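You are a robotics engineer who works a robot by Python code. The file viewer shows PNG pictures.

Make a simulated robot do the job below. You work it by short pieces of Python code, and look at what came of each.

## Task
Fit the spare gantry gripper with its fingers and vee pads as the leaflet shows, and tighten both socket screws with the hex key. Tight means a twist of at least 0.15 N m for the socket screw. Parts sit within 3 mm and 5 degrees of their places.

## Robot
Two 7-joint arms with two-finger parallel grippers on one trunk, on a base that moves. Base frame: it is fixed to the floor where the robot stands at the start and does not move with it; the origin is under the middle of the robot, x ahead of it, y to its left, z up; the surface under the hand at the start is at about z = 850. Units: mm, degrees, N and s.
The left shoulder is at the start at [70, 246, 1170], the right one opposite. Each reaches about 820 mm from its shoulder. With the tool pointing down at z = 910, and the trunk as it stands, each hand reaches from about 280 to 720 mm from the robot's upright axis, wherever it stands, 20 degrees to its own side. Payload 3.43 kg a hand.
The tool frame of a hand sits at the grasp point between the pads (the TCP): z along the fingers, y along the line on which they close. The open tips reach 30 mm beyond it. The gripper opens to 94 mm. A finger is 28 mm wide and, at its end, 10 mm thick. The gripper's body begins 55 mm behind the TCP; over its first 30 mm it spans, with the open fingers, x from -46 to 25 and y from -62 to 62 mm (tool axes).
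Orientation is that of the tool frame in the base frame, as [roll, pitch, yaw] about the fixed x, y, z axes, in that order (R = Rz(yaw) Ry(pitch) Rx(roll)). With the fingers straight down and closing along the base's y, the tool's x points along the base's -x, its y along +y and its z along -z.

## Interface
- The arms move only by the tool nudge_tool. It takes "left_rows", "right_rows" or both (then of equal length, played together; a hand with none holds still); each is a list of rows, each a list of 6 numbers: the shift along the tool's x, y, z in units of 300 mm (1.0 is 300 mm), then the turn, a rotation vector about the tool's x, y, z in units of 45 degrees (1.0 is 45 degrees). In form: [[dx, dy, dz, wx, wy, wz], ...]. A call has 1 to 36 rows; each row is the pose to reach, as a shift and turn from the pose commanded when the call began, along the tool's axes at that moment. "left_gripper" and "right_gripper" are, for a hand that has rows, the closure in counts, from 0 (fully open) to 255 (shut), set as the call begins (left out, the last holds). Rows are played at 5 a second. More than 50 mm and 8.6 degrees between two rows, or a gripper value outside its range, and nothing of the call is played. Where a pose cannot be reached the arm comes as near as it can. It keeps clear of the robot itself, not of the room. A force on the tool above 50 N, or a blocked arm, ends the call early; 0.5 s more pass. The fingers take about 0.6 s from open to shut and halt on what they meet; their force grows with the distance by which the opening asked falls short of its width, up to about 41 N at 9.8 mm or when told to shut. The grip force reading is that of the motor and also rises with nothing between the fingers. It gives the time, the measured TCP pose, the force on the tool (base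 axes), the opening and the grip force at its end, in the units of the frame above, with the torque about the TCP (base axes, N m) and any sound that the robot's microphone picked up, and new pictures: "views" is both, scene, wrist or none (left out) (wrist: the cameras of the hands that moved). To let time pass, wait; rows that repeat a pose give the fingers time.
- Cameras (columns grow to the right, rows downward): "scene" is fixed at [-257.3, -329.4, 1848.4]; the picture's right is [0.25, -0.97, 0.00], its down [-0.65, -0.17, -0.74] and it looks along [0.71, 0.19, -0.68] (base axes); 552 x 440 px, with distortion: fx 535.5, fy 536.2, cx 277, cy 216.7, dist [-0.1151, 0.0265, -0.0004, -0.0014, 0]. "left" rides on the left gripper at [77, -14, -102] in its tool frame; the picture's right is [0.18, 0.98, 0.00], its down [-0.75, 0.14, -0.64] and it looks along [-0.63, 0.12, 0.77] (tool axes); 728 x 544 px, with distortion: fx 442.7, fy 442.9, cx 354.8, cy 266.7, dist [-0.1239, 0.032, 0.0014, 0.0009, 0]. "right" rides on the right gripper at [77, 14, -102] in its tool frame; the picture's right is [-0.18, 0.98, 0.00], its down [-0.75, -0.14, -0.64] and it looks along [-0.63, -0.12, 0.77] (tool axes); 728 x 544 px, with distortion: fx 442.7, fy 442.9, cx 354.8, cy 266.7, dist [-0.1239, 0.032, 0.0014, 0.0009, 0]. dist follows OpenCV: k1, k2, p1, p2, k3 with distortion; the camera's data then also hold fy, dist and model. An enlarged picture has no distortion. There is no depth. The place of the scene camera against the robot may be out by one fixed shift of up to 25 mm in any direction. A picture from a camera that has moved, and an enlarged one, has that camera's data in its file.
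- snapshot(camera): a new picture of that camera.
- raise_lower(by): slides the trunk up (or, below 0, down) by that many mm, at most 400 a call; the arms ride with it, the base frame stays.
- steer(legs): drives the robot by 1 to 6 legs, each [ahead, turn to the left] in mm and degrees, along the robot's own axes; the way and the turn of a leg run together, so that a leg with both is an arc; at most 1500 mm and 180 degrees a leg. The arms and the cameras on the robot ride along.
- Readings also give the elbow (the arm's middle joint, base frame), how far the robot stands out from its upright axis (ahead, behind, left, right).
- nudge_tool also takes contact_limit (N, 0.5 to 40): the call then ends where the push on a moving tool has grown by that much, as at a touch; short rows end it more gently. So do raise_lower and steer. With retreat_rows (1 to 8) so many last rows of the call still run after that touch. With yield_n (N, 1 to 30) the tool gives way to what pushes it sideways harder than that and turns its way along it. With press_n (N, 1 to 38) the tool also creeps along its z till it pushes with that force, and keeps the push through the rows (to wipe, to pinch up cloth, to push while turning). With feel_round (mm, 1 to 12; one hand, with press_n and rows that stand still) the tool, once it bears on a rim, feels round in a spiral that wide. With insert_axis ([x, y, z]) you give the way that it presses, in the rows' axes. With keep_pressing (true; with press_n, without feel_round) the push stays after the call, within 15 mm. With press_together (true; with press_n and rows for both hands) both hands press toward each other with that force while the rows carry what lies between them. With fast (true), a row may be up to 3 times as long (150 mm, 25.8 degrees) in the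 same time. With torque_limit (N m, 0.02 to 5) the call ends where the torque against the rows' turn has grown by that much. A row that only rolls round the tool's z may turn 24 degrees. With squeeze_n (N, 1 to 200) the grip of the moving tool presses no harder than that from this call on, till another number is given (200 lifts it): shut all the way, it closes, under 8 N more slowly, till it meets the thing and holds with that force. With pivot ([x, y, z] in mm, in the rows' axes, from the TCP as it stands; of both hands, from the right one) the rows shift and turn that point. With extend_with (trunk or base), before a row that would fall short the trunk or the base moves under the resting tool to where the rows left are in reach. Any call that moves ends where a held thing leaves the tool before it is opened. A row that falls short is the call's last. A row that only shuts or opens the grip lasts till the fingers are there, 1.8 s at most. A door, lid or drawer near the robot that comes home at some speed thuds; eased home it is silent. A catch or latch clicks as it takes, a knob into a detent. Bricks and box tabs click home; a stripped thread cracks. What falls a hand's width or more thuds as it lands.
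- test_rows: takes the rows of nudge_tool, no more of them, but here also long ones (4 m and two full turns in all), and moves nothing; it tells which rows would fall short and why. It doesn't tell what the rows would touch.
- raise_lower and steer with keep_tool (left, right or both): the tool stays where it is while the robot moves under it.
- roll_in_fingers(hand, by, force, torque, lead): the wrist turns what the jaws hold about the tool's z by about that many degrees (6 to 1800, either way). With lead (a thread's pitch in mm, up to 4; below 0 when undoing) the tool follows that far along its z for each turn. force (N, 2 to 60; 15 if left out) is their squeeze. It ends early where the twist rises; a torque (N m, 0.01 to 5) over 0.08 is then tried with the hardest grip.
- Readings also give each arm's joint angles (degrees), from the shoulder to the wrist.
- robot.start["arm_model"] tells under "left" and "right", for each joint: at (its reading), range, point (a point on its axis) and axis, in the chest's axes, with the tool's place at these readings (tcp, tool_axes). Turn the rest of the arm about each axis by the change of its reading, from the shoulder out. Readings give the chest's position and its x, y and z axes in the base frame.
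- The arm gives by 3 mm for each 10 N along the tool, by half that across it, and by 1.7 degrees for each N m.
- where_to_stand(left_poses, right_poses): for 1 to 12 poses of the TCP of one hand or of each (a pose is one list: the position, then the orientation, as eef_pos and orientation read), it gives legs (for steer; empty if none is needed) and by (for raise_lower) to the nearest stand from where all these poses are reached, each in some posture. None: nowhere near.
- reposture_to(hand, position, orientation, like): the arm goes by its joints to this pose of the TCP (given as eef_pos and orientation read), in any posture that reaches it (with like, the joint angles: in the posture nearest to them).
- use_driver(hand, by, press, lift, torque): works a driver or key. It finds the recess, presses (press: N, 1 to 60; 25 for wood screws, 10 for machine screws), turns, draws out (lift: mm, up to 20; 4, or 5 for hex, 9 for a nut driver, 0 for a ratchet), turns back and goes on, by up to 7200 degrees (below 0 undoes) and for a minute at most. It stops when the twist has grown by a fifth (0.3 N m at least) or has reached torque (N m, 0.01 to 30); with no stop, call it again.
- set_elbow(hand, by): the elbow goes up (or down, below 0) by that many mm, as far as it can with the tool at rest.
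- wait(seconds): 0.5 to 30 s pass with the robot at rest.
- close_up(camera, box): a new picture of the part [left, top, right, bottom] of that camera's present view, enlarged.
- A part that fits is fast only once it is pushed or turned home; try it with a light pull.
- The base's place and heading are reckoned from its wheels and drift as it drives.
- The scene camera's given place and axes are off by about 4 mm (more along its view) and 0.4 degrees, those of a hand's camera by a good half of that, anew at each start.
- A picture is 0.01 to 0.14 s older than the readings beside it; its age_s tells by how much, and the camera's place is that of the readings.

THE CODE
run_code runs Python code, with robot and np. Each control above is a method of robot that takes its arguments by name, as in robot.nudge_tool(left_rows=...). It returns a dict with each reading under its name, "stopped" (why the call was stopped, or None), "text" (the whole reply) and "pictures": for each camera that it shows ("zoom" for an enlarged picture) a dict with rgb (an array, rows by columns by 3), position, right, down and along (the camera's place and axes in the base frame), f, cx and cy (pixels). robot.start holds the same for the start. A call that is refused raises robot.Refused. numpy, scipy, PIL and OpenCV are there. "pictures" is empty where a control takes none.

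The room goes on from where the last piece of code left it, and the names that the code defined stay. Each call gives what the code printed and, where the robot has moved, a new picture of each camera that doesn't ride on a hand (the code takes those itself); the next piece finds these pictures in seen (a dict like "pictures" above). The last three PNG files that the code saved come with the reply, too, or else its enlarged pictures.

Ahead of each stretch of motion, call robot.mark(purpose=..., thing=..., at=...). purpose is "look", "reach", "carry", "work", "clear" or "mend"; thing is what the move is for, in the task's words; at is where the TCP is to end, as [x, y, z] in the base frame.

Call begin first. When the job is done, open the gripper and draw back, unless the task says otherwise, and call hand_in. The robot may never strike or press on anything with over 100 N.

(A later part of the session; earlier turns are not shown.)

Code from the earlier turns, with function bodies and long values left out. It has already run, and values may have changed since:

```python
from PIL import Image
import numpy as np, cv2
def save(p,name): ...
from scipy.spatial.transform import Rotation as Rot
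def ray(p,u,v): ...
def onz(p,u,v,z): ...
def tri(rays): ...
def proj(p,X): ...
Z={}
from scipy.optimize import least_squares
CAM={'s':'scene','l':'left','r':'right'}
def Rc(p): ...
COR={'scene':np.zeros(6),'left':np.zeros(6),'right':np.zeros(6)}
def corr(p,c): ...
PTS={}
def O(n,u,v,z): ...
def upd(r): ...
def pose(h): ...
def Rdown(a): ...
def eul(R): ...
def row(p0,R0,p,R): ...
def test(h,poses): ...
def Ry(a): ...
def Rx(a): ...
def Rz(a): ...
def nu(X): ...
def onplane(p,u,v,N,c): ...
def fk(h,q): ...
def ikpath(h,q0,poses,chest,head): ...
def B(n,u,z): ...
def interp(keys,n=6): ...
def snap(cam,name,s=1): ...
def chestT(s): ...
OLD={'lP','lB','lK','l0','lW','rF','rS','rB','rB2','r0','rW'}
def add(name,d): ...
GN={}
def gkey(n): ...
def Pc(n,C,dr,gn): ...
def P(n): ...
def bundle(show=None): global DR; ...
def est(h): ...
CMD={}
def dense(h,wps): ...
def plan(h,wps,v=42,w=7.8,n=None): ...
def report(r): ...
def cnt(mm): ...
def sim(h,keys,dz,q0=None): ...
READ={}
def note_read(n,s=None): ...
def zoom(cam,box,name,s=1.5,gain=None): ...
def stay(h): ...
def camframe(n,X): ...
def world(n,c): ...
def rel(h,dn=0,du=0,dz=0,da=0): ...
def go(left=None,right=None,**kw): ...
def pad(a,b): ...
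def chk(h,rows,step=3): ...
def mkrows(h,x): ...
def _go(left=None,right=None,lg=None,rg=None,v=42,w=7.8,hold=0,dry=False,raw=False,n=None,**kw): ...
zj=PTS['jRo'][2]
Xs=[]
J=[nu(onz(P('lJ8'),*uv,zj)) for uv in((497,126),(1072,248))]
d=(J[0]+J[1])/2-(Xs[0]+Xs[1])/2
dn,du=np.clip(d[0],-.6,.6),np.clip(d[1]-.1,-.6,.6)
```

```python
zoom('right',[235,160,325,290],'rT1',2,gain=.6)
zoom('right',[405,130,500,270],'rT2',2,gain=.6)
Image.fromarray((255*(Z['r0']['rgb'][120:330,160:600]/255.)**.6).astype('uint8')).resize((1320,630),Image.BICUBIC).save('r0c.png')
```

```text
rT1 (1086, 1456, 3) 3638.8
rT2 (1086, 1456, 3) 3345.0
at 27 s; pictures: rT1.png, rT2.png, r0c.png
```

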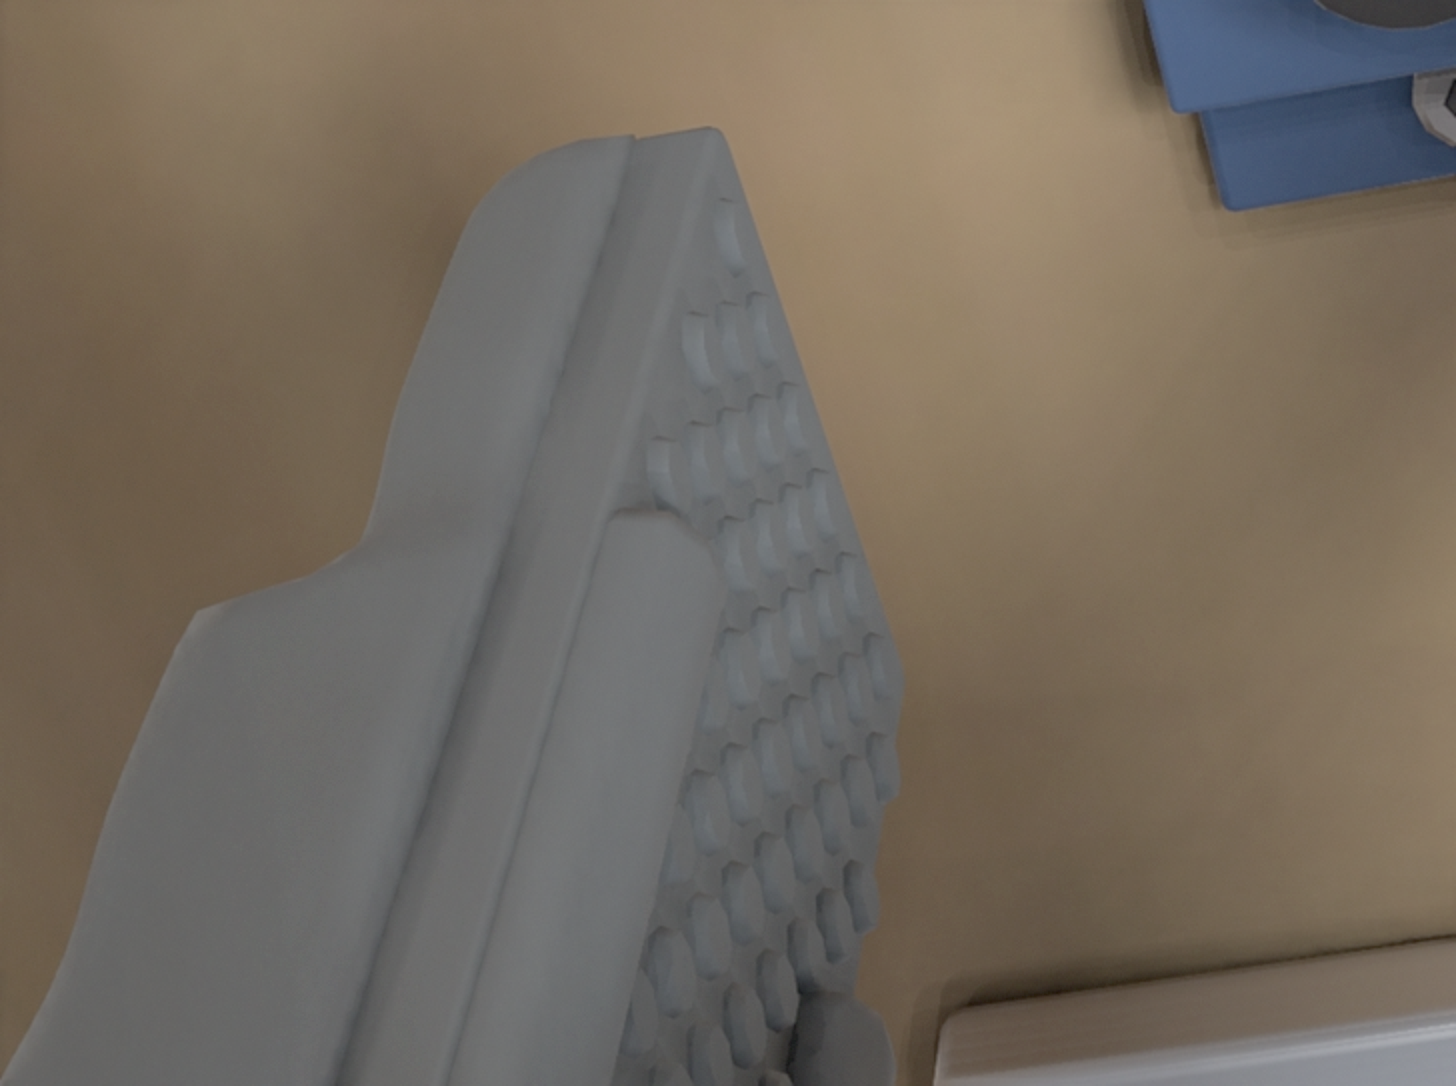

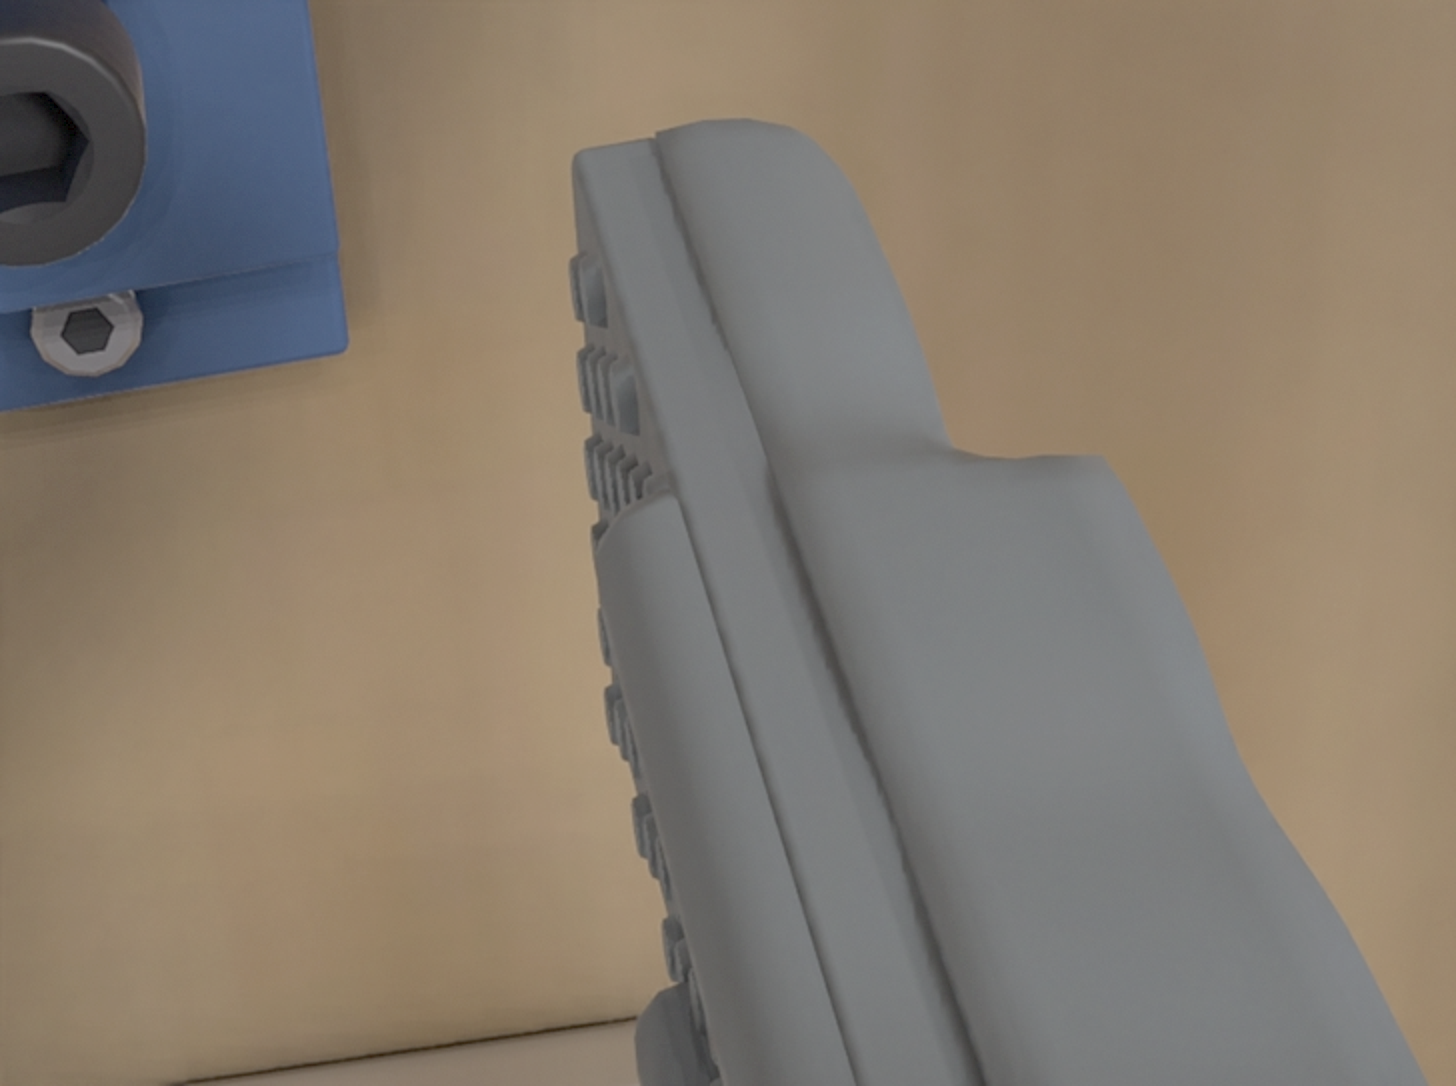

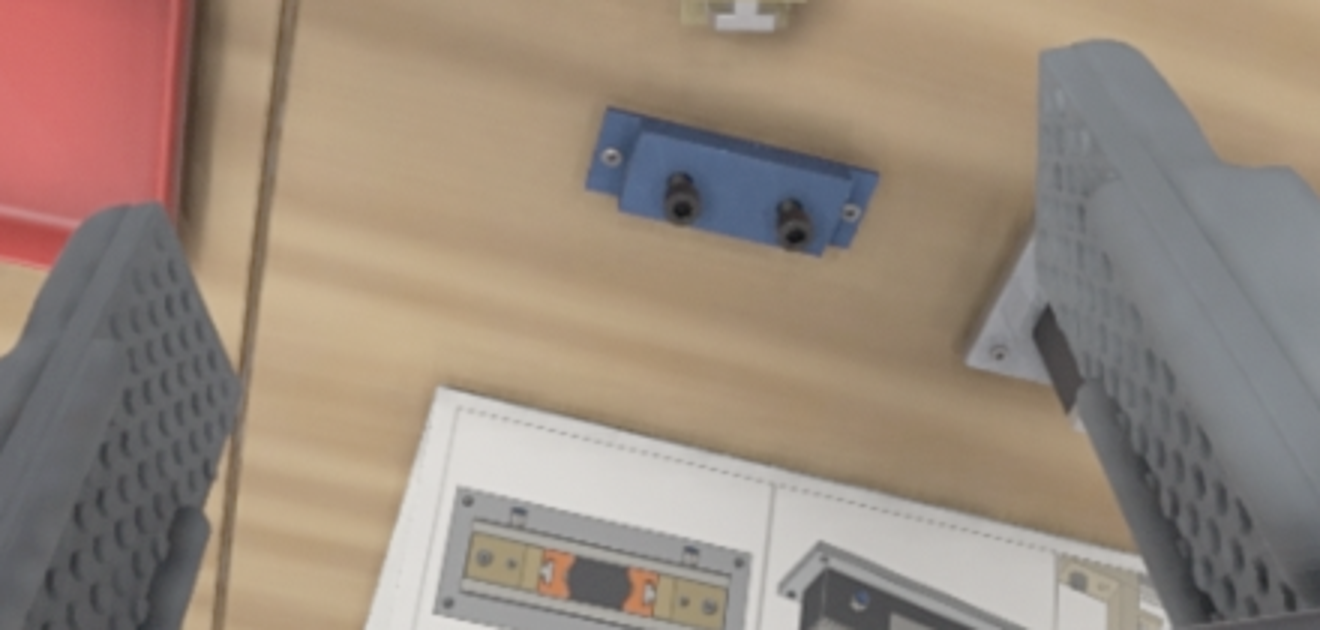

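```python
def camray(n,u,v):
    p=Z[n]; o,d=ray(p,u,v); return Rc(p).T@d
TC={}
def fit_tc(h,data):
    Rs=[READ[g][1].T@Rc(Z[n]) for n in Z if n[0]==h[0] for g in [gkey(n)] if g in READ]
    Rm=Rot.from_matrix(np.stack(Rs)).mean().as_matrix()@Rot.from_rotvec(np.radians(COR[h][3:])).as_matrix()
    def f(x):
        R=Rot.from_rotvec(np.radians(x[5:8])).as_matrix()@Rm; r=[]
        for n,uv,w,sx,sy,sg in data:
            X=np.array([sx*x[3],sy*(w/2+x[4]),30])-x[:3]; d=R@camray(n,*uv); r+=list(np.cross(X,d)/sg)
        return np.concatenate([r,x[5:8]/.15,[(x[3]-14)/.5],(x[:3]-[77,-14 if h=='left' else 14,-102])/2.5])
    s=least_squares(f,[77,0,-102,14,.5,0,0,0]); x=s.x
    TC[h]=(x[:3],Rot.from_rotvec(np.radians(x[5:8])).as_matrix()@Rm); print(h,x.round(2),np.abs(s.fun).max().round(1),np.sqrt(np.diag(np.linalg.inv(s.jac.T@s.jac))).round(2))
fit_tc('right',[('r0',(214.3,187.7),94.1,1,-1,.25),('r0',(506.3,137.3),94.1,1,1,.25),('r0',(241,248.3),94.1,-1,-1,.4),('rB2',(484,215),94.1,-1,1,.4),
 ('rF2',(201,680),61.9,1,-1,.12),('rF2',(906,556),61.9,1,1,.12),('rT1',(720,126),48.2,1,-1,.1),('rT1',(905,675),48.2,-1,-1,.3),('rT2',(572,152),48.2,1,1,.1),('rF3',(306,693),33.1,1,-1,.2),('rF3',(744,617),33.1,1,1,.2)])
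fit_tc('left',[('l0',(216.5,137),93.9,1,-1,.3),('l0',(497,185),93.9,1,1,.3),('l0',(470,245),93.9,-1,1,.5),('lB',(896,584),93.9,1,-1,.15),('lF2',(216,570),62.1,1,-1,.12),('lF2',(904,688),62.1,1,1,.12),('lF3',(319,615),33.2,1,-1,.2),('lF3',(733,687),33.2,1,1,.2)])
for h in('left','right'):
    print(h,'by readings',np.mean([READ[g][1].T@(P(n)['position']-READ[g][0]) for g,n in {gkey(n):n for n in Z if n[0]==h[0] and n not in OLD and gkey(n) in READ and gkey(n) in GN}.items()],0).round(2))
def toolray(n,u,v): h=CAM[n[0]]; return TC[h][0],TC[h][1]@camray(n,u,v)
def tool_on(n,u,v,val,ax=2): o,d=toolray(n,u,v); return o+d*(val-o[ax])/d[ax]
for dz in (63,64,65,66): print(dz,tool_on('rS7',728,808,dz).round(2),tool_on('rS7',612,221,dz).round(2))
print([TC['right'][0]+TC['right'][1]@camframe('rS7',PTS[k]) for k in('scL','scR')],np.linalg.norm(PTS['scL']-PTS['scR']))
```

```text
right [ 76.62  12.38 -99.64  13.67   1.1    0.02  -0.     0.09] 1.5 [0.56 0.39 0.78 0.14 0.17 0.13 0.15 0.09]
left [  77.72  -13.61 -103.71   13.53    0.53    0.03   -0.01   -0.05] 1.1 [0.6  0.41 0.8  0.26 0.2  0.14 0.15 0.1 ]
left by readings [  78.65  -14.14 -105.35]
right by readings [ 74.6   11.6  -97.29]
63 [ 2.51  0.11 63.  ] [42.41 -0.05 63.  ]
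64 [ 2.05  0.03 64.  ] [42.2  -0.13 64.  ]
65 [ 1.59 -0.05 65.  ] [41.99 -0.2  65.  ]
66 [ 1.14 -0.12 66.  ] [41.78 -0.28 66.  ]
[array([ 2.45946254,  0.07507962, 63.13506564]), array([42.28699346, -0.11963606, 63.5781798 ])] 39.83047179654914
at 27 s; pictures: none, as the robot has not moved
```

```python
TC['right']=(np.array([76.0,12.15,-98.9]),TC['right'][1]); TC['left']=(np.array([78.0,-13.8,-104.2]),TC['left'][1])
zk=866
for n,pts in(('lK',[(929,580),(659,455),(284,455)]),('sP',[(318,411),(597,476)]),('lK1',[(427,478),(1000,228),(700,185)])): print(n,[nu(onz(P(n),*p,zk)) for p in pts])
print({k:nu(PTS[k]) for k in('k1','k2','k3','k4','k5','k6','keyS','keydot')})
KH=B(704,467,945)
Lrows=[CMD['left']]*4+plan('left',[rel('left',0,60,15),(B(660,400,990),Rdown(-25)),(KH,Rdown(66))],w=8.3)
pR,RR=CMD['right']; sg=pR+RR@np.array([1.7,0,63.9-22.3])
Rrows=plan('right',[(sg,RR)],v=12)
Lrows,Rrows=pad(Lrows,Rrows); go(left=Lrows,right=Rrows,raw=True,dry=True); chk('left',Lrows,4); print(sg)
```

```text
lK [array([705.9, 508.1, 866. ]), array([707.5, 461. , 866. ]), array([739.6, 416.2, 866. ])]
sP [array([705.9, 508.9, 866. ]), array([738.4, 415.8, 866. ])]
lK1 [array([737. , 416.4, 866. ]), array([704.3, 468.4, 866. ]), array([703.9, 430.4, 866. ])]
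{'k1': array([754.6, 394.8, 863. ]), 'k2': array([754.5, 423.8, 863.4]), 'k3': array([754.6, 485. , 863.3]), 'k4': array([754.2, 495.6, 863.6]), 'k5': array([686. , 394.8, 863.1]), 'k6': array([686.2, 423.8, 863.6]), 'keyS': array([738.1, 415.6, 867.7]), 'keydot': array([704.4, 459.3, 870.6])}
30 rows: every row is in reach
  left [600.  224.8 981.1] [136.  29.  27. 131. -62. -47.  -2.] 0.0 [ 516.1  435.2 1419.1]
  left [598.7 271.5 993.8] [143.  38.  19. 134. -62. -51.  -9.] 0.0 [ 482.7  478.9 1421.1]
  left [621.3 339.  995.3] [151.  42.   6. 130. -57. -49.   3.] 0.0 [ 452.8  501.6 1426.1]
  left [642.7 374.6 993. ] [152.  39.  -0. 125. -50. -45.  21.] 0.0 [ 454.2  491.1 1435.4]
  left [661.8 403.  989.5] [150.  34.  -5. 119. -40. -41.  40.] 0.0 [ 464.4  474.4 1441.7]
  left [678.9 430.8 979.4] [146.  31.  -8. 113. -29. -38.  58.] 0.0 [ 481.3  458.4 1439.5]
  left [694.  453.9 961.4] [140.  27. -11. 107. -17. -35.  76.] 0.0 [ 503.7  443.1 1427.9]
  left [704. 467. 945.] [135.  25. -13. 103.  -8. -33.  91.] 0.0 [ 521.3  432.  1414.6]
[ 531.34647598 -284.7928238   903.4       ]
at 27 s; pictures: scene
```

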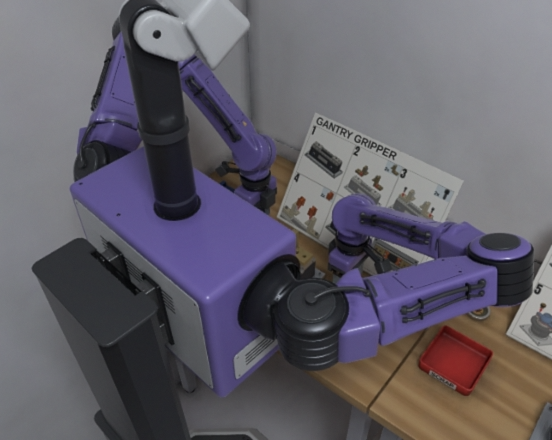

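```python
Lrows=[CMD['left']]*4+plan('left',[rel('left',0,22,46),(B(635,275,1035),Rdown(-50)),(B(675,350,1015),Rdown(20)),(KH,Rdown(66))],w=8.3)
Rrows=plan('right',[(sg,RR)],v=12)
Lrows,Rrows=pad(Lrows,Rrows); go(left=Lrows,right=Rrows,raw=True,dry=True); chk('left',Lrows,3)
```

```text
29 rows: every row is in reach
  left [600.  224.8 981.1] [136.  29.  27. 131. -62. -47.  -2.] 0.0 [ 516.1  435.2 1419.1]
  left [599.6 231.7 996.2] [139.  32.  26. 132. -59. -50.  -4.] 0.0 [ 503.5  447.3 1425.1]
  left [ 609.2  256.  1031.2] [149.  35.  22. 132. -50. -54.   3.] 0.0 [ 470.2  465.4 1443.9]
  left [ 621.9  264.8 1034.3] [151.  31.  18. 130. -44. -50.  20.] 0.0 [ 466.3  447.9 1459. ]
  left [ 635.5  275.5 1035. ] [152.  26.  14. 128. -38. -46.  35.] 0.0 [ 465.1  428.2 1470.8]
  left [ 649.4  294.5 1032. ] [153.  22.   9. 125. -31. -42.  49.] 0.0 [ 465.9  411.8 1477.6]
  left [ 662.9  322.1 1024. ] [152.  19.   3. 122. -24. -39.  62.] 0.0 [ 471.1  400.1 1478.4]
  left [ 678.2  358.2 1011.8] [149.  17.  -3. 118. -16. -37.  74.] 0.0 [ 482.1  395.1 1471.9]
  left [693.6 417.4 977.2] [142.  20. -10. 111. -10. -34.  83.] 0.0 [ 506.   407.8 1445.6]
  left [704. 467. 945.] [135.  24. -14. 103.  -5. -33.  89.] 0.0 [ 523.5  426.7 1415.3]
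at 27 s; pictures: scene
```

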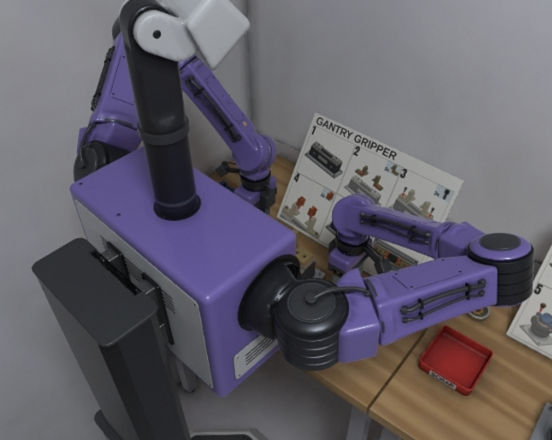

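```python
robot.mark(purpose='reach',thing='socket screw',at=sg.round(0).tolist())
r=go(left=Lrows,right=Rrows,raw=True,lg=cnt(50),rg=cnt(28))
snap('left','l10'); zoom('right',[290,60,440,240],'rS10',2,gain=.7)
```

```text
t=32.8 stopped=None
 left: pos [836.2, 130.4, 946.3] cmd [835.  128.6 945. ] ori [179.9, 0.3, -113.9] F [0.2, 1.4, 0.2] T [0.04, 0.02, 0.01] open 50.3 grip 0.1 q [135.0, 23.0, -14.1, 102.6, -3.6, -33.3, 88.0] elbow(nu) [ 519.2  422.4 1416.9]
 right: pos [530.5, -284.7, 904.0] cmd [ 531.3 -284.8  903.4] ori [179.9, -0.1, -114.9] F [-0.6, 0.1, 0.0] T [-0.02, 0.01, -0.02] open 28.2 grip 0.2 q [90.0, 33.6, 63.4, 114.7, -79.6, -78.1, 11.5] elbow(nu) [ 516.8 -326.  1233.9]
 {"left joints allow a turn about the tool's z of": [310.0, -120.0], "right joints allow a turn about the tool's z of": [160.0, -180.0], 'chest position': [233.2, -21.1, 1250.6]}
rS10 (1086, 1456, 3) 2569.8
at 33 s; pictures: scene, l10.png, rS10.png
```

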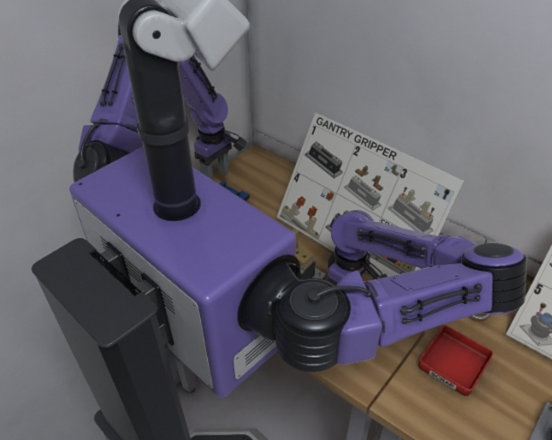

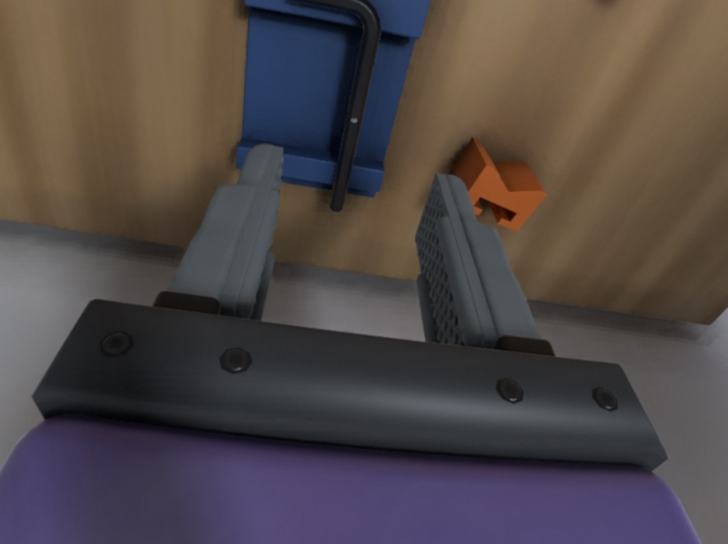

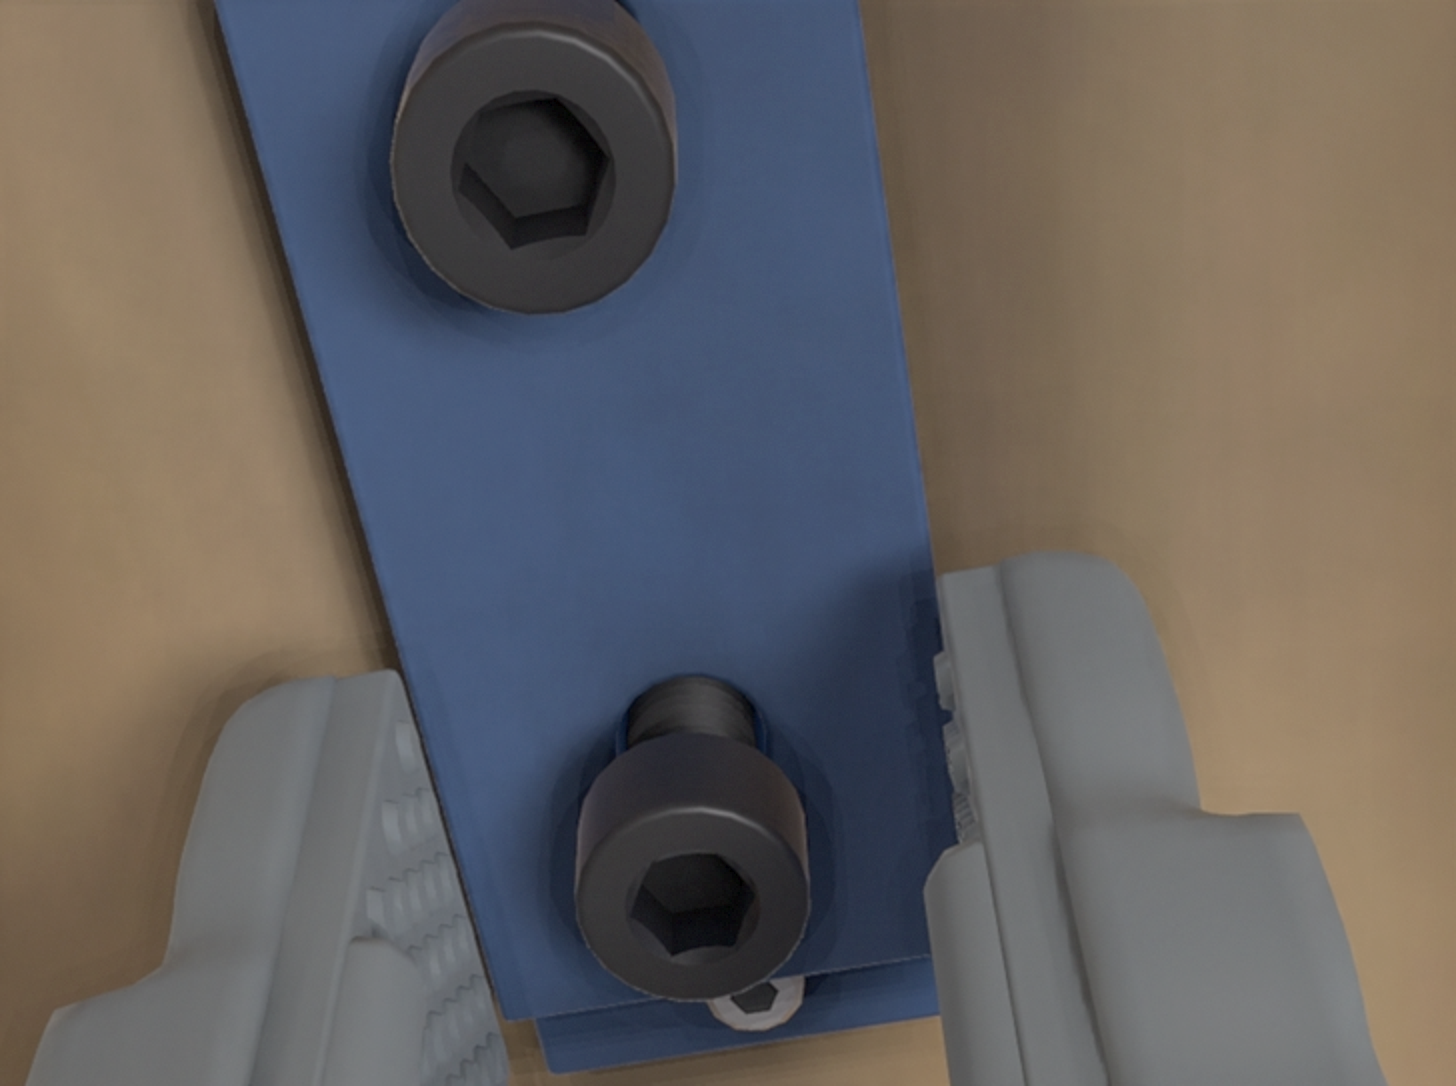

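```python
for dz in (21,22,23,24): a,b=tool_on('rS10',693,904,dz),tool_on('rS10',534,171,dz); print(dz,a.round(2),b.round(2),np.linalg.norm(a-b).round(2))
hR=PTS['holeR'];hL=PTS['holeL'];print(nu(hR),nu(hL))
for a in (65,110,155,20,-25,-70,-115):
    for nm,hh in(('L',hL),):
        rows=plan('right',[(sg+[0,0,60],RR),(B(570,100,1060),Rdown((65+a)/2)),([*hh[:2],1050],Rdown(a)),([*hh[:2],990],Rdown(a)),([*hh[:2],970],Rdown(a))],v=49,w=8.5)
        print(a,nm,end=' '); go(right=rows,raw=True,dry=True)
chk('right',rows,4)
```

```text
21 [ 1.08 -0.85 21.  ] [40.58 -0.92 21.  ] 39.51
22 [ 0.45 -0.95 22.  ] [40.29 -1.03 22.  ] 39.84
23 [-0.17 -1.06 23.  ] [39.99 -1.13 23.  ] 40.17
24 [-0.8  -1.17 24.  ] [39.7  -1.24 24.  ] 40.5
[601.5  84.8 929.6] [600.8 264.2 929.7]
65 L 12 rows: every row is in reach
110 L 13 rows: every row is in reach
155 L 16 rows: every row is in reach
20 L 13 rows: every row is in reach
-25 L 16 rows: every row is in reach
-70 L 21 rows: every row is in reach
-115 L 27 rows: right hand would fall short: row 22, 23, 24, 25, 26, 27 (row 22: the arm would meet the robot's body; short by 4.0 mm and 3.0 degrees; another posture of the arm reaches the last pose; with extend_with the robot looks for a place from which the rows are in reach)
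  right [601.3 -33.9 979. ] [100.  36.  66. 120. -68. -84.  20.] 0.0 [ 509.9 -336.8 1281.6]
  right [ 590.6    5.  1030.6] [110.  28.  67. 120. -57. -83.  56.] 0.0 [ 518.7 -303.5 1332. ]
  right [ 575.5   68.1 1056.4] [118.  15.  66. 115. -48. -77.  90.] 0.0 [ 526.6 -237.9 1375.6]
  right [ 570.2  127.7 1059.9] [124.   1.  65. 106. -40. -71. 120.] 0.0 [ 521.2 -167.9 1401.2]
  right [ 584.4  204.6 1058.1] [126. -16.  62.  89. -29. -70. 146.] 0.0 [ 506.8  -85.  1399.2]
  right [ 599.5  259.7 1052.8] [124. -21.  60.  78. -23. -69. 170.] 30.1 [ 505.9  -61.1 1384. ]
  right [600.8 264.2 970. ] [114. -21.  53.  78. -28. -57. 170.] 62.8 [ 526.8  -64.6 1341.8]
at 33 s; pictures: scene
```

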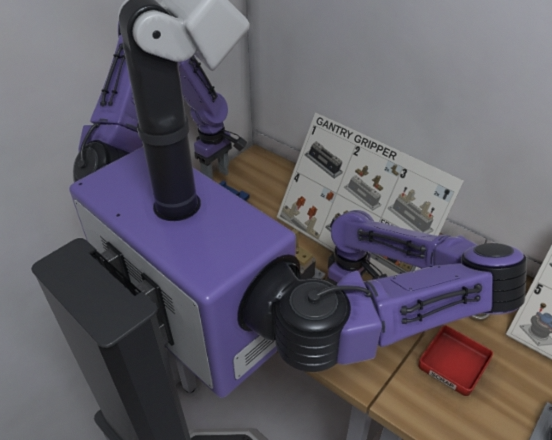

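```python
pR,RR=CMD['right']
r=go(right=[(pR+RR@np.array([.15,-.9,0]),RR)]*5,raw=True,rg=255)
zoom('right',[310,140,420,250],'rS11',1.5,gain=.7)
```

```text
t=34.1 stopped=None
 left: pos [836.1, 130.3, 946.5] cmd [835.  128.6 945. ] ori [-179.9, 0.2, -114.1] F [0.0, 0.0, 0.2] T [-0.02, 0.0, 0.01] open 50.3 grip 0.1 q [135.1, 22.9, -14.1, 102.7, -3.7, -33.1, 88.0] elbow(nu) [ 521.6  425.3 1415.6]
 right: pos [531.1, -284.1, 904.2] cmd [ 532.1 -285.3  903.4] ori [179.9, -0.1, -114.9] F [-0.1, 0.5, -0.4] T [-0.01, 0.0, 0.04] open 11.7 grip 41.1 q [90.0, 33.7, 63.4, 114.6, -79.6, -78.1, 11.3] elbow(nu) [ 516.8 -326.  1233.9]
 {'left_mean force': [0.22, 0.09, 0.16], 'right_mean force': [-0.1, 0.0, 0.26], "right joints allow a turn about the tool's z of": [160.0, -180.0], 'chest position': [233.1, -21.0, 1250.6]}
rS11 (814, 1092, 3) 3225.4500000000003
at 34 s; pictures: scene, rS11.png
```

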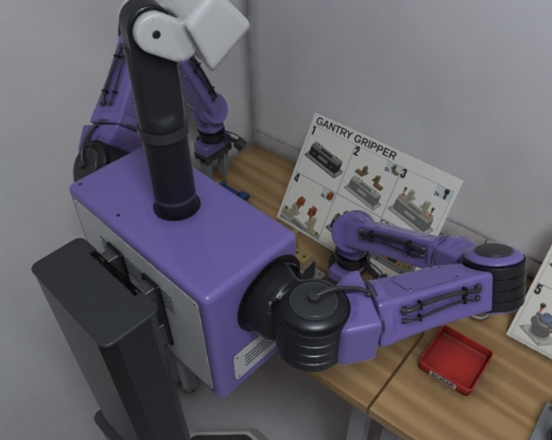

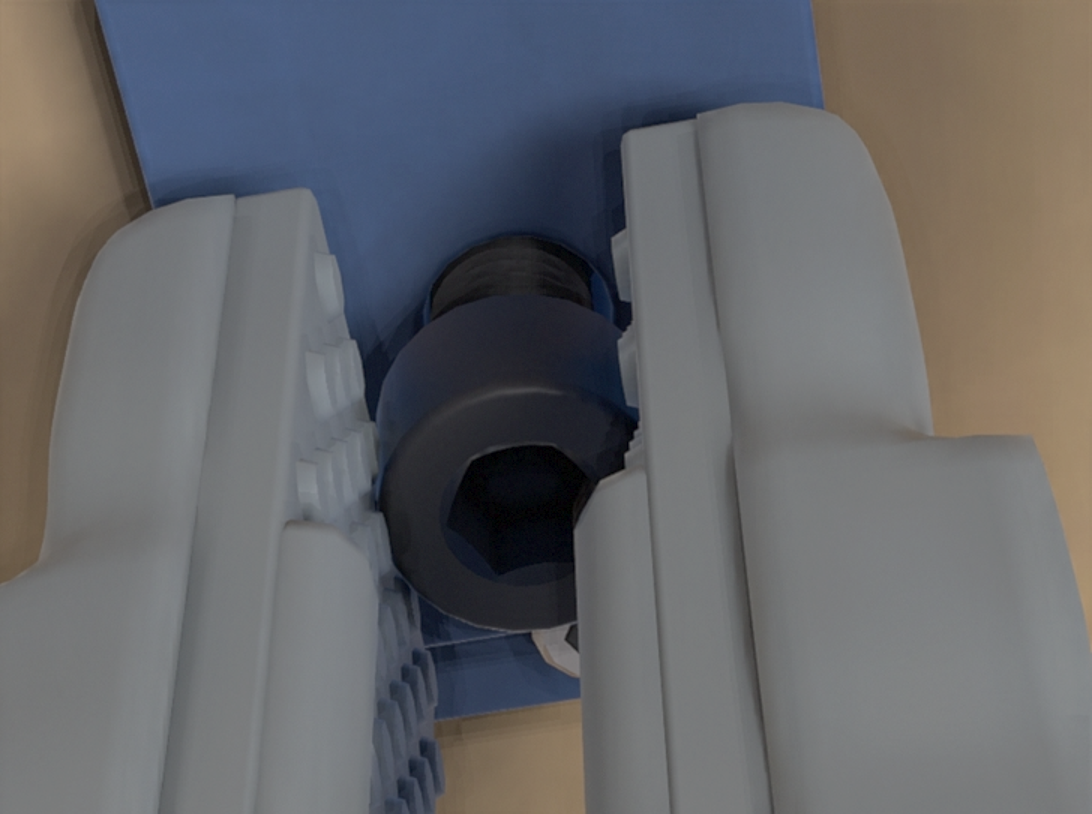

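```python
t1=np.array([hR[0],hR[1]-1,1002.])
robot.mark(purpose='carry',thing='socket screw',at=[round(t1[0]),round(t1[1]),980])
r=go(right=[rel('right',dz=25),(B(601,15,995),RR),(t1,RR)],v=32)
snap('right','r12'); zoom('right',[280,40,440,260],'rS12',2,gain=.8)
```

```text
t=36.1 stopped=None
 left: pos [836.0, 130.4, 946.4] cmd [835.  128.6 945. ] ori [-179.9, 0.2, -114.1] F [0.2, -0.4, 1.1] T [-0.03, -0.02, 0.04] open 50.3 grip 0.1 q [134.9, 23.0, -14.0, 102.6, -3.7, -33.0, 87.9] elbow(nu) [ 525.9  423.6 1416.8]
 right: pos [582.4, -175.1, 1003.8] cmd [ 581.7 -176.3 1002. ] ori [179.9, -0.2, -114.9] F [0.5, -1.1, -0.2] T [0.03, -0.01, 0.01] open 11.7 grip 41.5 q [100.7, 13.2, 71.5, 106.5, -59.3, -85.5, 21.3] elbow(nu) [ 553.  -232.9 1294.1]
 {"right joints allow a turn about the tool's z of": [190.0, -210.0], 'chest position': [232.6, -20.4, 1251.3]}
rS12 (1086, 1456, 3) 2098.2
at 36 s; pictures: scene, r12.png, rS12.png
```

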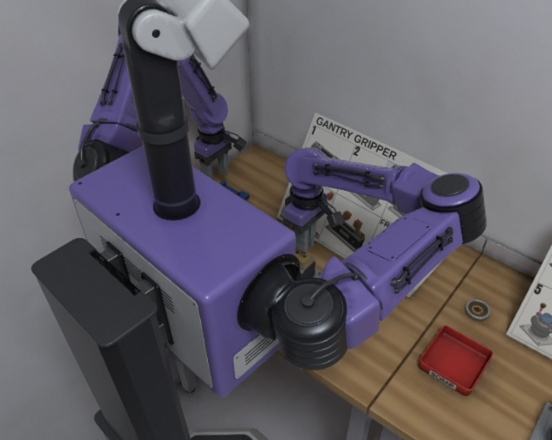

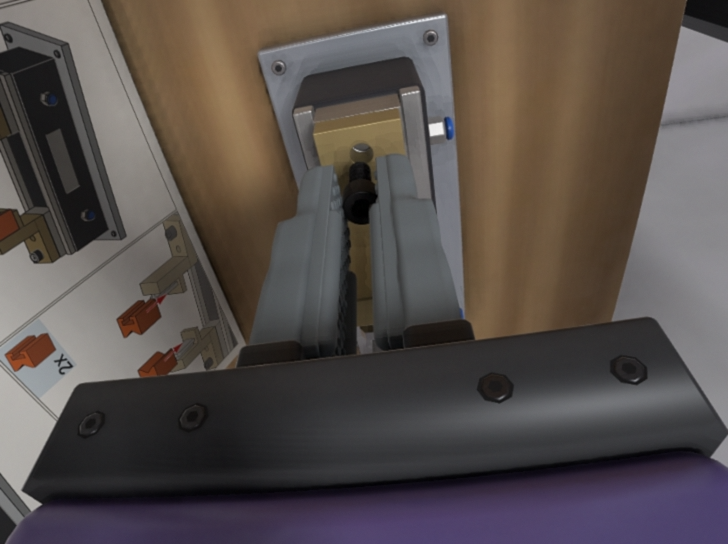

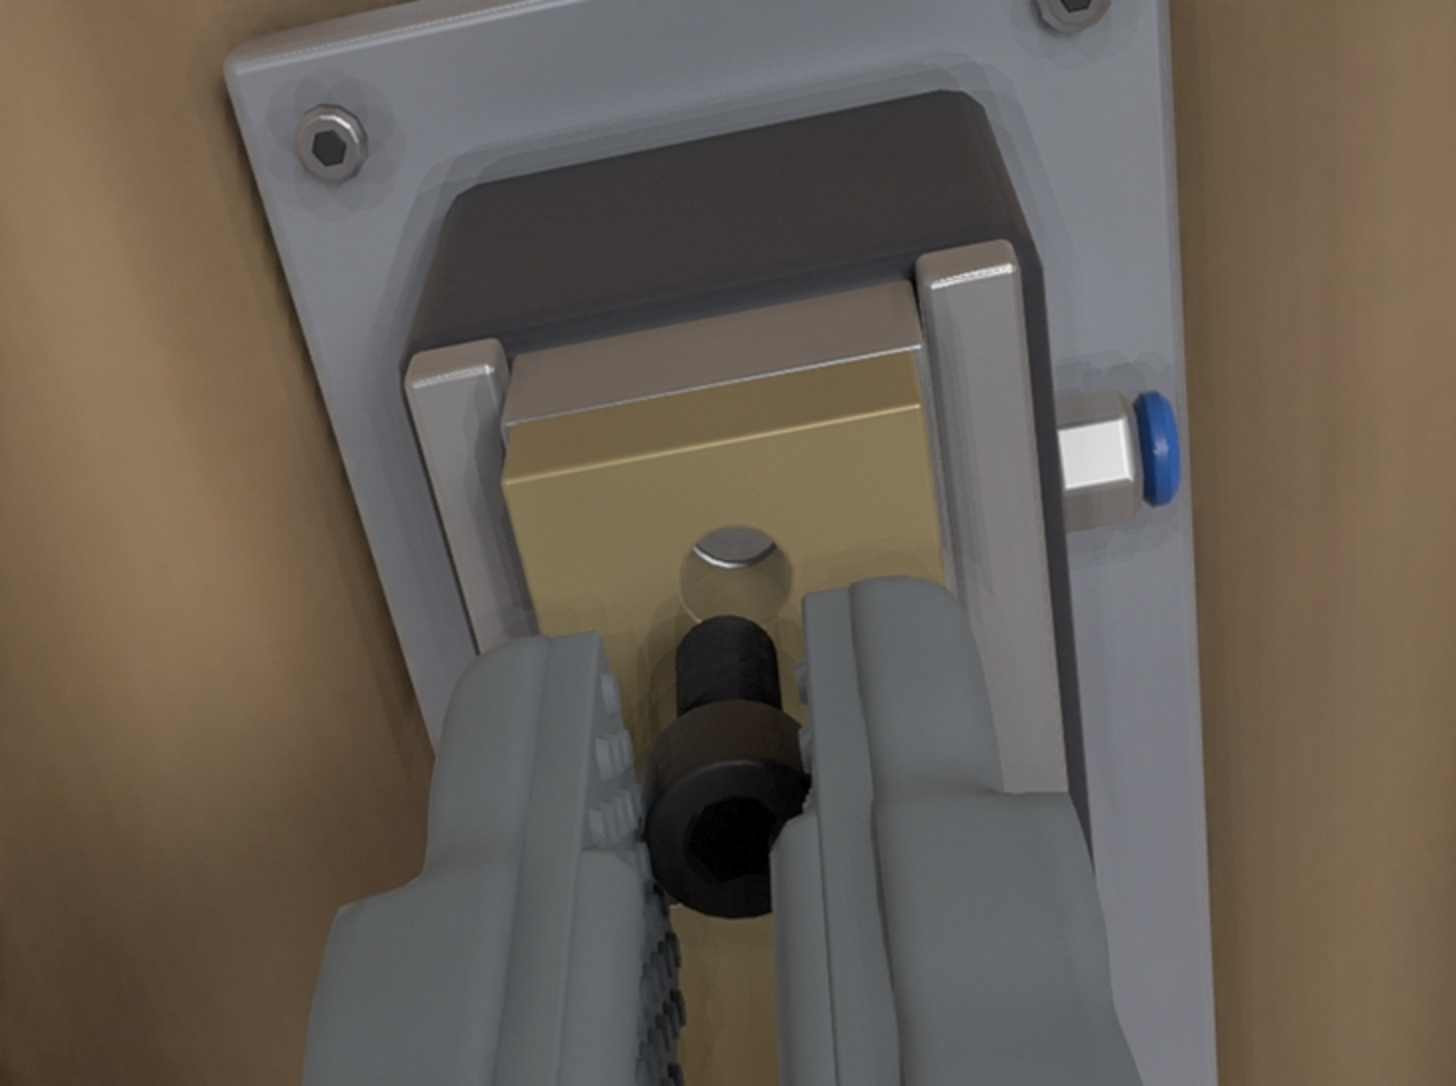

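```python
for dz in (61,62,63,64):
    a,b,c=[tool_on('rS12',*uv,dz) for uv in((502,481),(921,405),(736,577))]; j=[tool_on('rS12',*uv,dz+10) for uv in((503,426),(923,345))]
    print(dz,a.round(2),b.round(2),np.linalg.norm(a-b).round(2),'hole',c.round(2),'jaw',j[0].round(2),j[1].round(2))
for dz in (49,50,51): print('tip',tool_on('rS12',726,666,dz).round(2))
print('head',tool_on('rS12',730,839,22.5).round(2),tool_on('rS11',517,510,22.5).round(2))
# overlay of the expected screw
def tproj(n,X):
    h=CAM[n[0]]; p=dict(Z[n]); p['position']=TC[h][0]; p['right'],p['down'],p['along']=TC[h][1].T; return proj(p,np.array(X,float))
def circ(c,r): t=np.linspace(0,2*np.pi,60); return np.array(c)+np.stack([r*np.cos(t),r*np.sin(t),0*t],1)
def overlay(n,curves,name='ov',crop=None,s=1,gain=.7):
    im=(255*(Z[n]['rgb']/255.)**gain).astype('uint8'); im=cv2.resize(im,None,fx=s,fy=s,interpolation=cv2.INTER_CUBIC)
    for c in curves: cv2.polylines(im,[(((c+.5)*s-.5)*16).astype(np.int32)],False,(0,255,0),1,cv2.LINE_AA,4)
    if crop: im=im[crop[1]*s:crop[3]*s,crop[0]*s:crop[2]*s]
    Image.fromarray(im).save(name+'.png')
overlay('rS12',[tproj('rS12',circ([0,0,z],r)) for z,r in((22.5,6.5),(30.5,6.5),(49.7,4),(62.5,4.5))],crop=[560,480,900,940],s=2)
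```

```text
61 [ 12.39 -16.43  61.  ] [12.32 16.92 61.  ] 33.35 hole [ 0.93  0.35 61.  ] jaw [ 12.99 -16.97  71.  ] [13.19 17.97 71.  ]
62 [ 11.99 -16.61  62.  ] [11.92 16.95 62.  ] 33.56 hole [ 0.46  0.28 62.  ] jaw [ 12.62 -17.14  72.  ] [12.82 18.01 72.  ]
63 [ 11.59 -16.79  63.  ] [11.52 16.98 63.  ] 33.77 hole [-0.01  0.2  63.  ] jaw [ 12.25 -17.32  73.  ] [12.45 18.04 73.  ]
64 [ 11.19 -16.97  64.  ] [11.12 17.01 64.  ] 33.98 hole [-0.48  0.13 64.  ] jaw [ 11.88 -17.49  74.  ] [12.08 18.07 74.  ]
tip [-0.6  -0.84 49.  ]
tip [-1.12 -0.93 50.  ]
tip [-1.64 -1.01 51.  ]
head [ 0.32 -0.57 22.5 ] [ 0.17 -0.35 22.5 ]
at 36 s; pictures: ov.png
```

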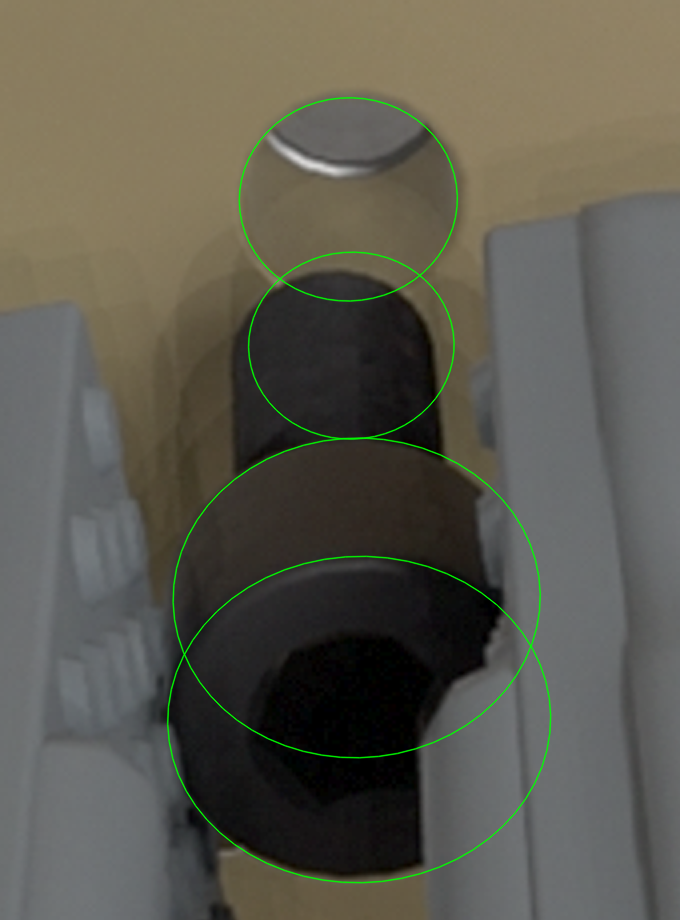

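```python
def trel(h,x=0,y=0,z=0,a=0): p,R=CMD[h]; return (p+R@np.array([x,y,z]),R@Rz(a))
r=go(right=[trel('right',.4,.8,z) for z in (4,8,11,14,17,20,22,24,26,27)],raw=True,contact_limit=5)
print(CMD['right'][0])
zoom('right',[280,70,440,260],'rS13',1.5,gain=.8)
```

```text
t=38.3 stopped=None
 left: pos [834.9, 130.2, 946.5] cmd [835.  128.6 945. ] ori [-179.9, 0.2, -114.1] F [0.1, 0.3, 0.3] T [-0.01, -0.03, 0.02] open 50.3 grip 0.0 q [135.0, 22.9, -14.0, 102.7, -3.7, -33.1, 87.9] elbow(nu) [ 520.9  422.6 1416.6]
 right: pos [582.0, -175.8, 979.0] cmd [ 580.8 -176.3  975. ] ori [179.8, -0.1, -114.9] F [-0.1, -0.8, 5.7] T [-0.03, 0.13, 0.0] open 11.7 grip 41.3 q [97.8, 12.7, 70.0, 105.5, -63.0, -83.6, 20.9] elbow(nu) [ 554.5 -230.2 1280.8]
 {"right joints allow a turn about the tool's z of": [190.0, -210.0], 'chest position': [233.0, -20.2, 1250.6]}
[ 580.75659161 -176.31994851  975.        ]
rS13 (814, 1092, 3) 1837.9499999999998
at 38 s; pictures: scene, rS13.png
```

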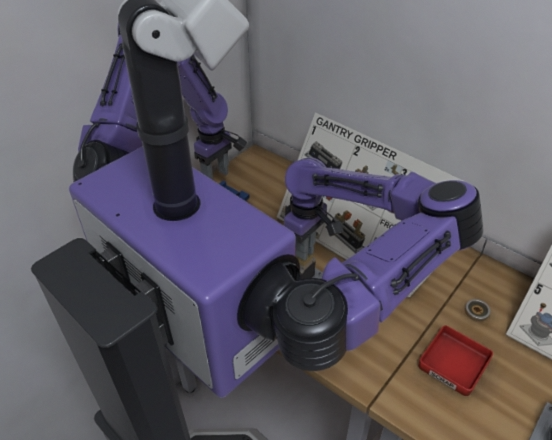

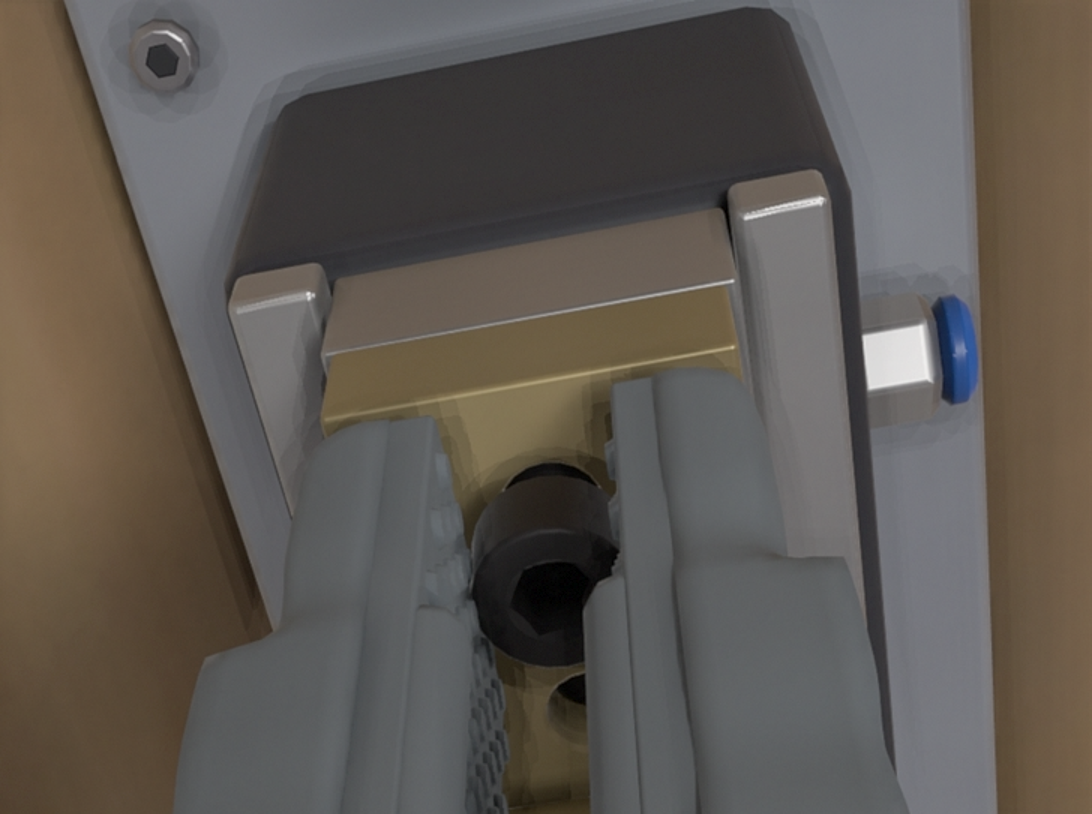

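```python
for dz in (37,38,39,40):
    a,b=[tool_on('rS13',*uv,dz) for uv in((320,421),(738,346))]; print(dz,a.round(2),b.round(2),np.linalg.norm(a-b).round(2))
print('head',tool_on('rS13',552,597,22.5).round(2))
robot.mark(purpose='work',thing='socket screw',at=[581,-176,975])
r=upd(robot.roll_in_fingers(hand='right',by=720,force=15,lead=1.25)); CMD['right']=pose('right'); report(r)
snap('right','r14'); zoom('right',[280,70,440,260],'rS14',1.5,gain=.8)
```

```text
37 [ 11.22 -17.2   37.  ] [11.39 16.75 37.  ] 33.94
38 [ 10.74 -17.41  38.  ] [10.91 16.78 38.  ] 34.19
39 [ 10.27 -17.63  39.  ] [10.44 16.82 39.  ] 34.44
40 [  9.79 -17.84  40.  ] [ 9.96 16.85 40.  ] 34.69
head [ 0.37 -0.22 22.5 ]
t=87.1 stopped=None
 left: pos [835.8, 130.5, 946.7] cmd [835.  128.6 945. ] ori [-179.9, 0.2, -114.0] F [-1.0, 0.6, 0.8] T [0.04, -0.03, 0.0] open 50.3 grip 0.0 q [135.5, 23.3, -13.9, 102.8, -4.6, -33.4, 88.8] elbow(nu) [ 519.7  426.6 1416.1]
 right: pos [580.6, -175.8, 974.5] cmd [ 580.6 -175.8  974.5] ori [-179.7, -0.6, -114.1] F [-0.2, 0.0, 0.1] T [0.01, 0.0, -0.02] open 21.9 grip 0.1 q [110.2, 6.6, 59.2, 105.8, -57.4, -69.3, 14.1] elbow(nu) [ 547.2 -200.9 1334.4]
 {'left_mean force': [0.01, 0.28, 0.24], 'right_mean force': [-0.08, 0.46, -0.42], 'chest position': [234.0, -18.7, 1248.4], 'fingers rolled': 720.0, 'strokes': 6}
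rS14 (814, 1092, 3) 1837.9499999999998
at 87 s; pictures: scene, r14.png, rS14.png
```

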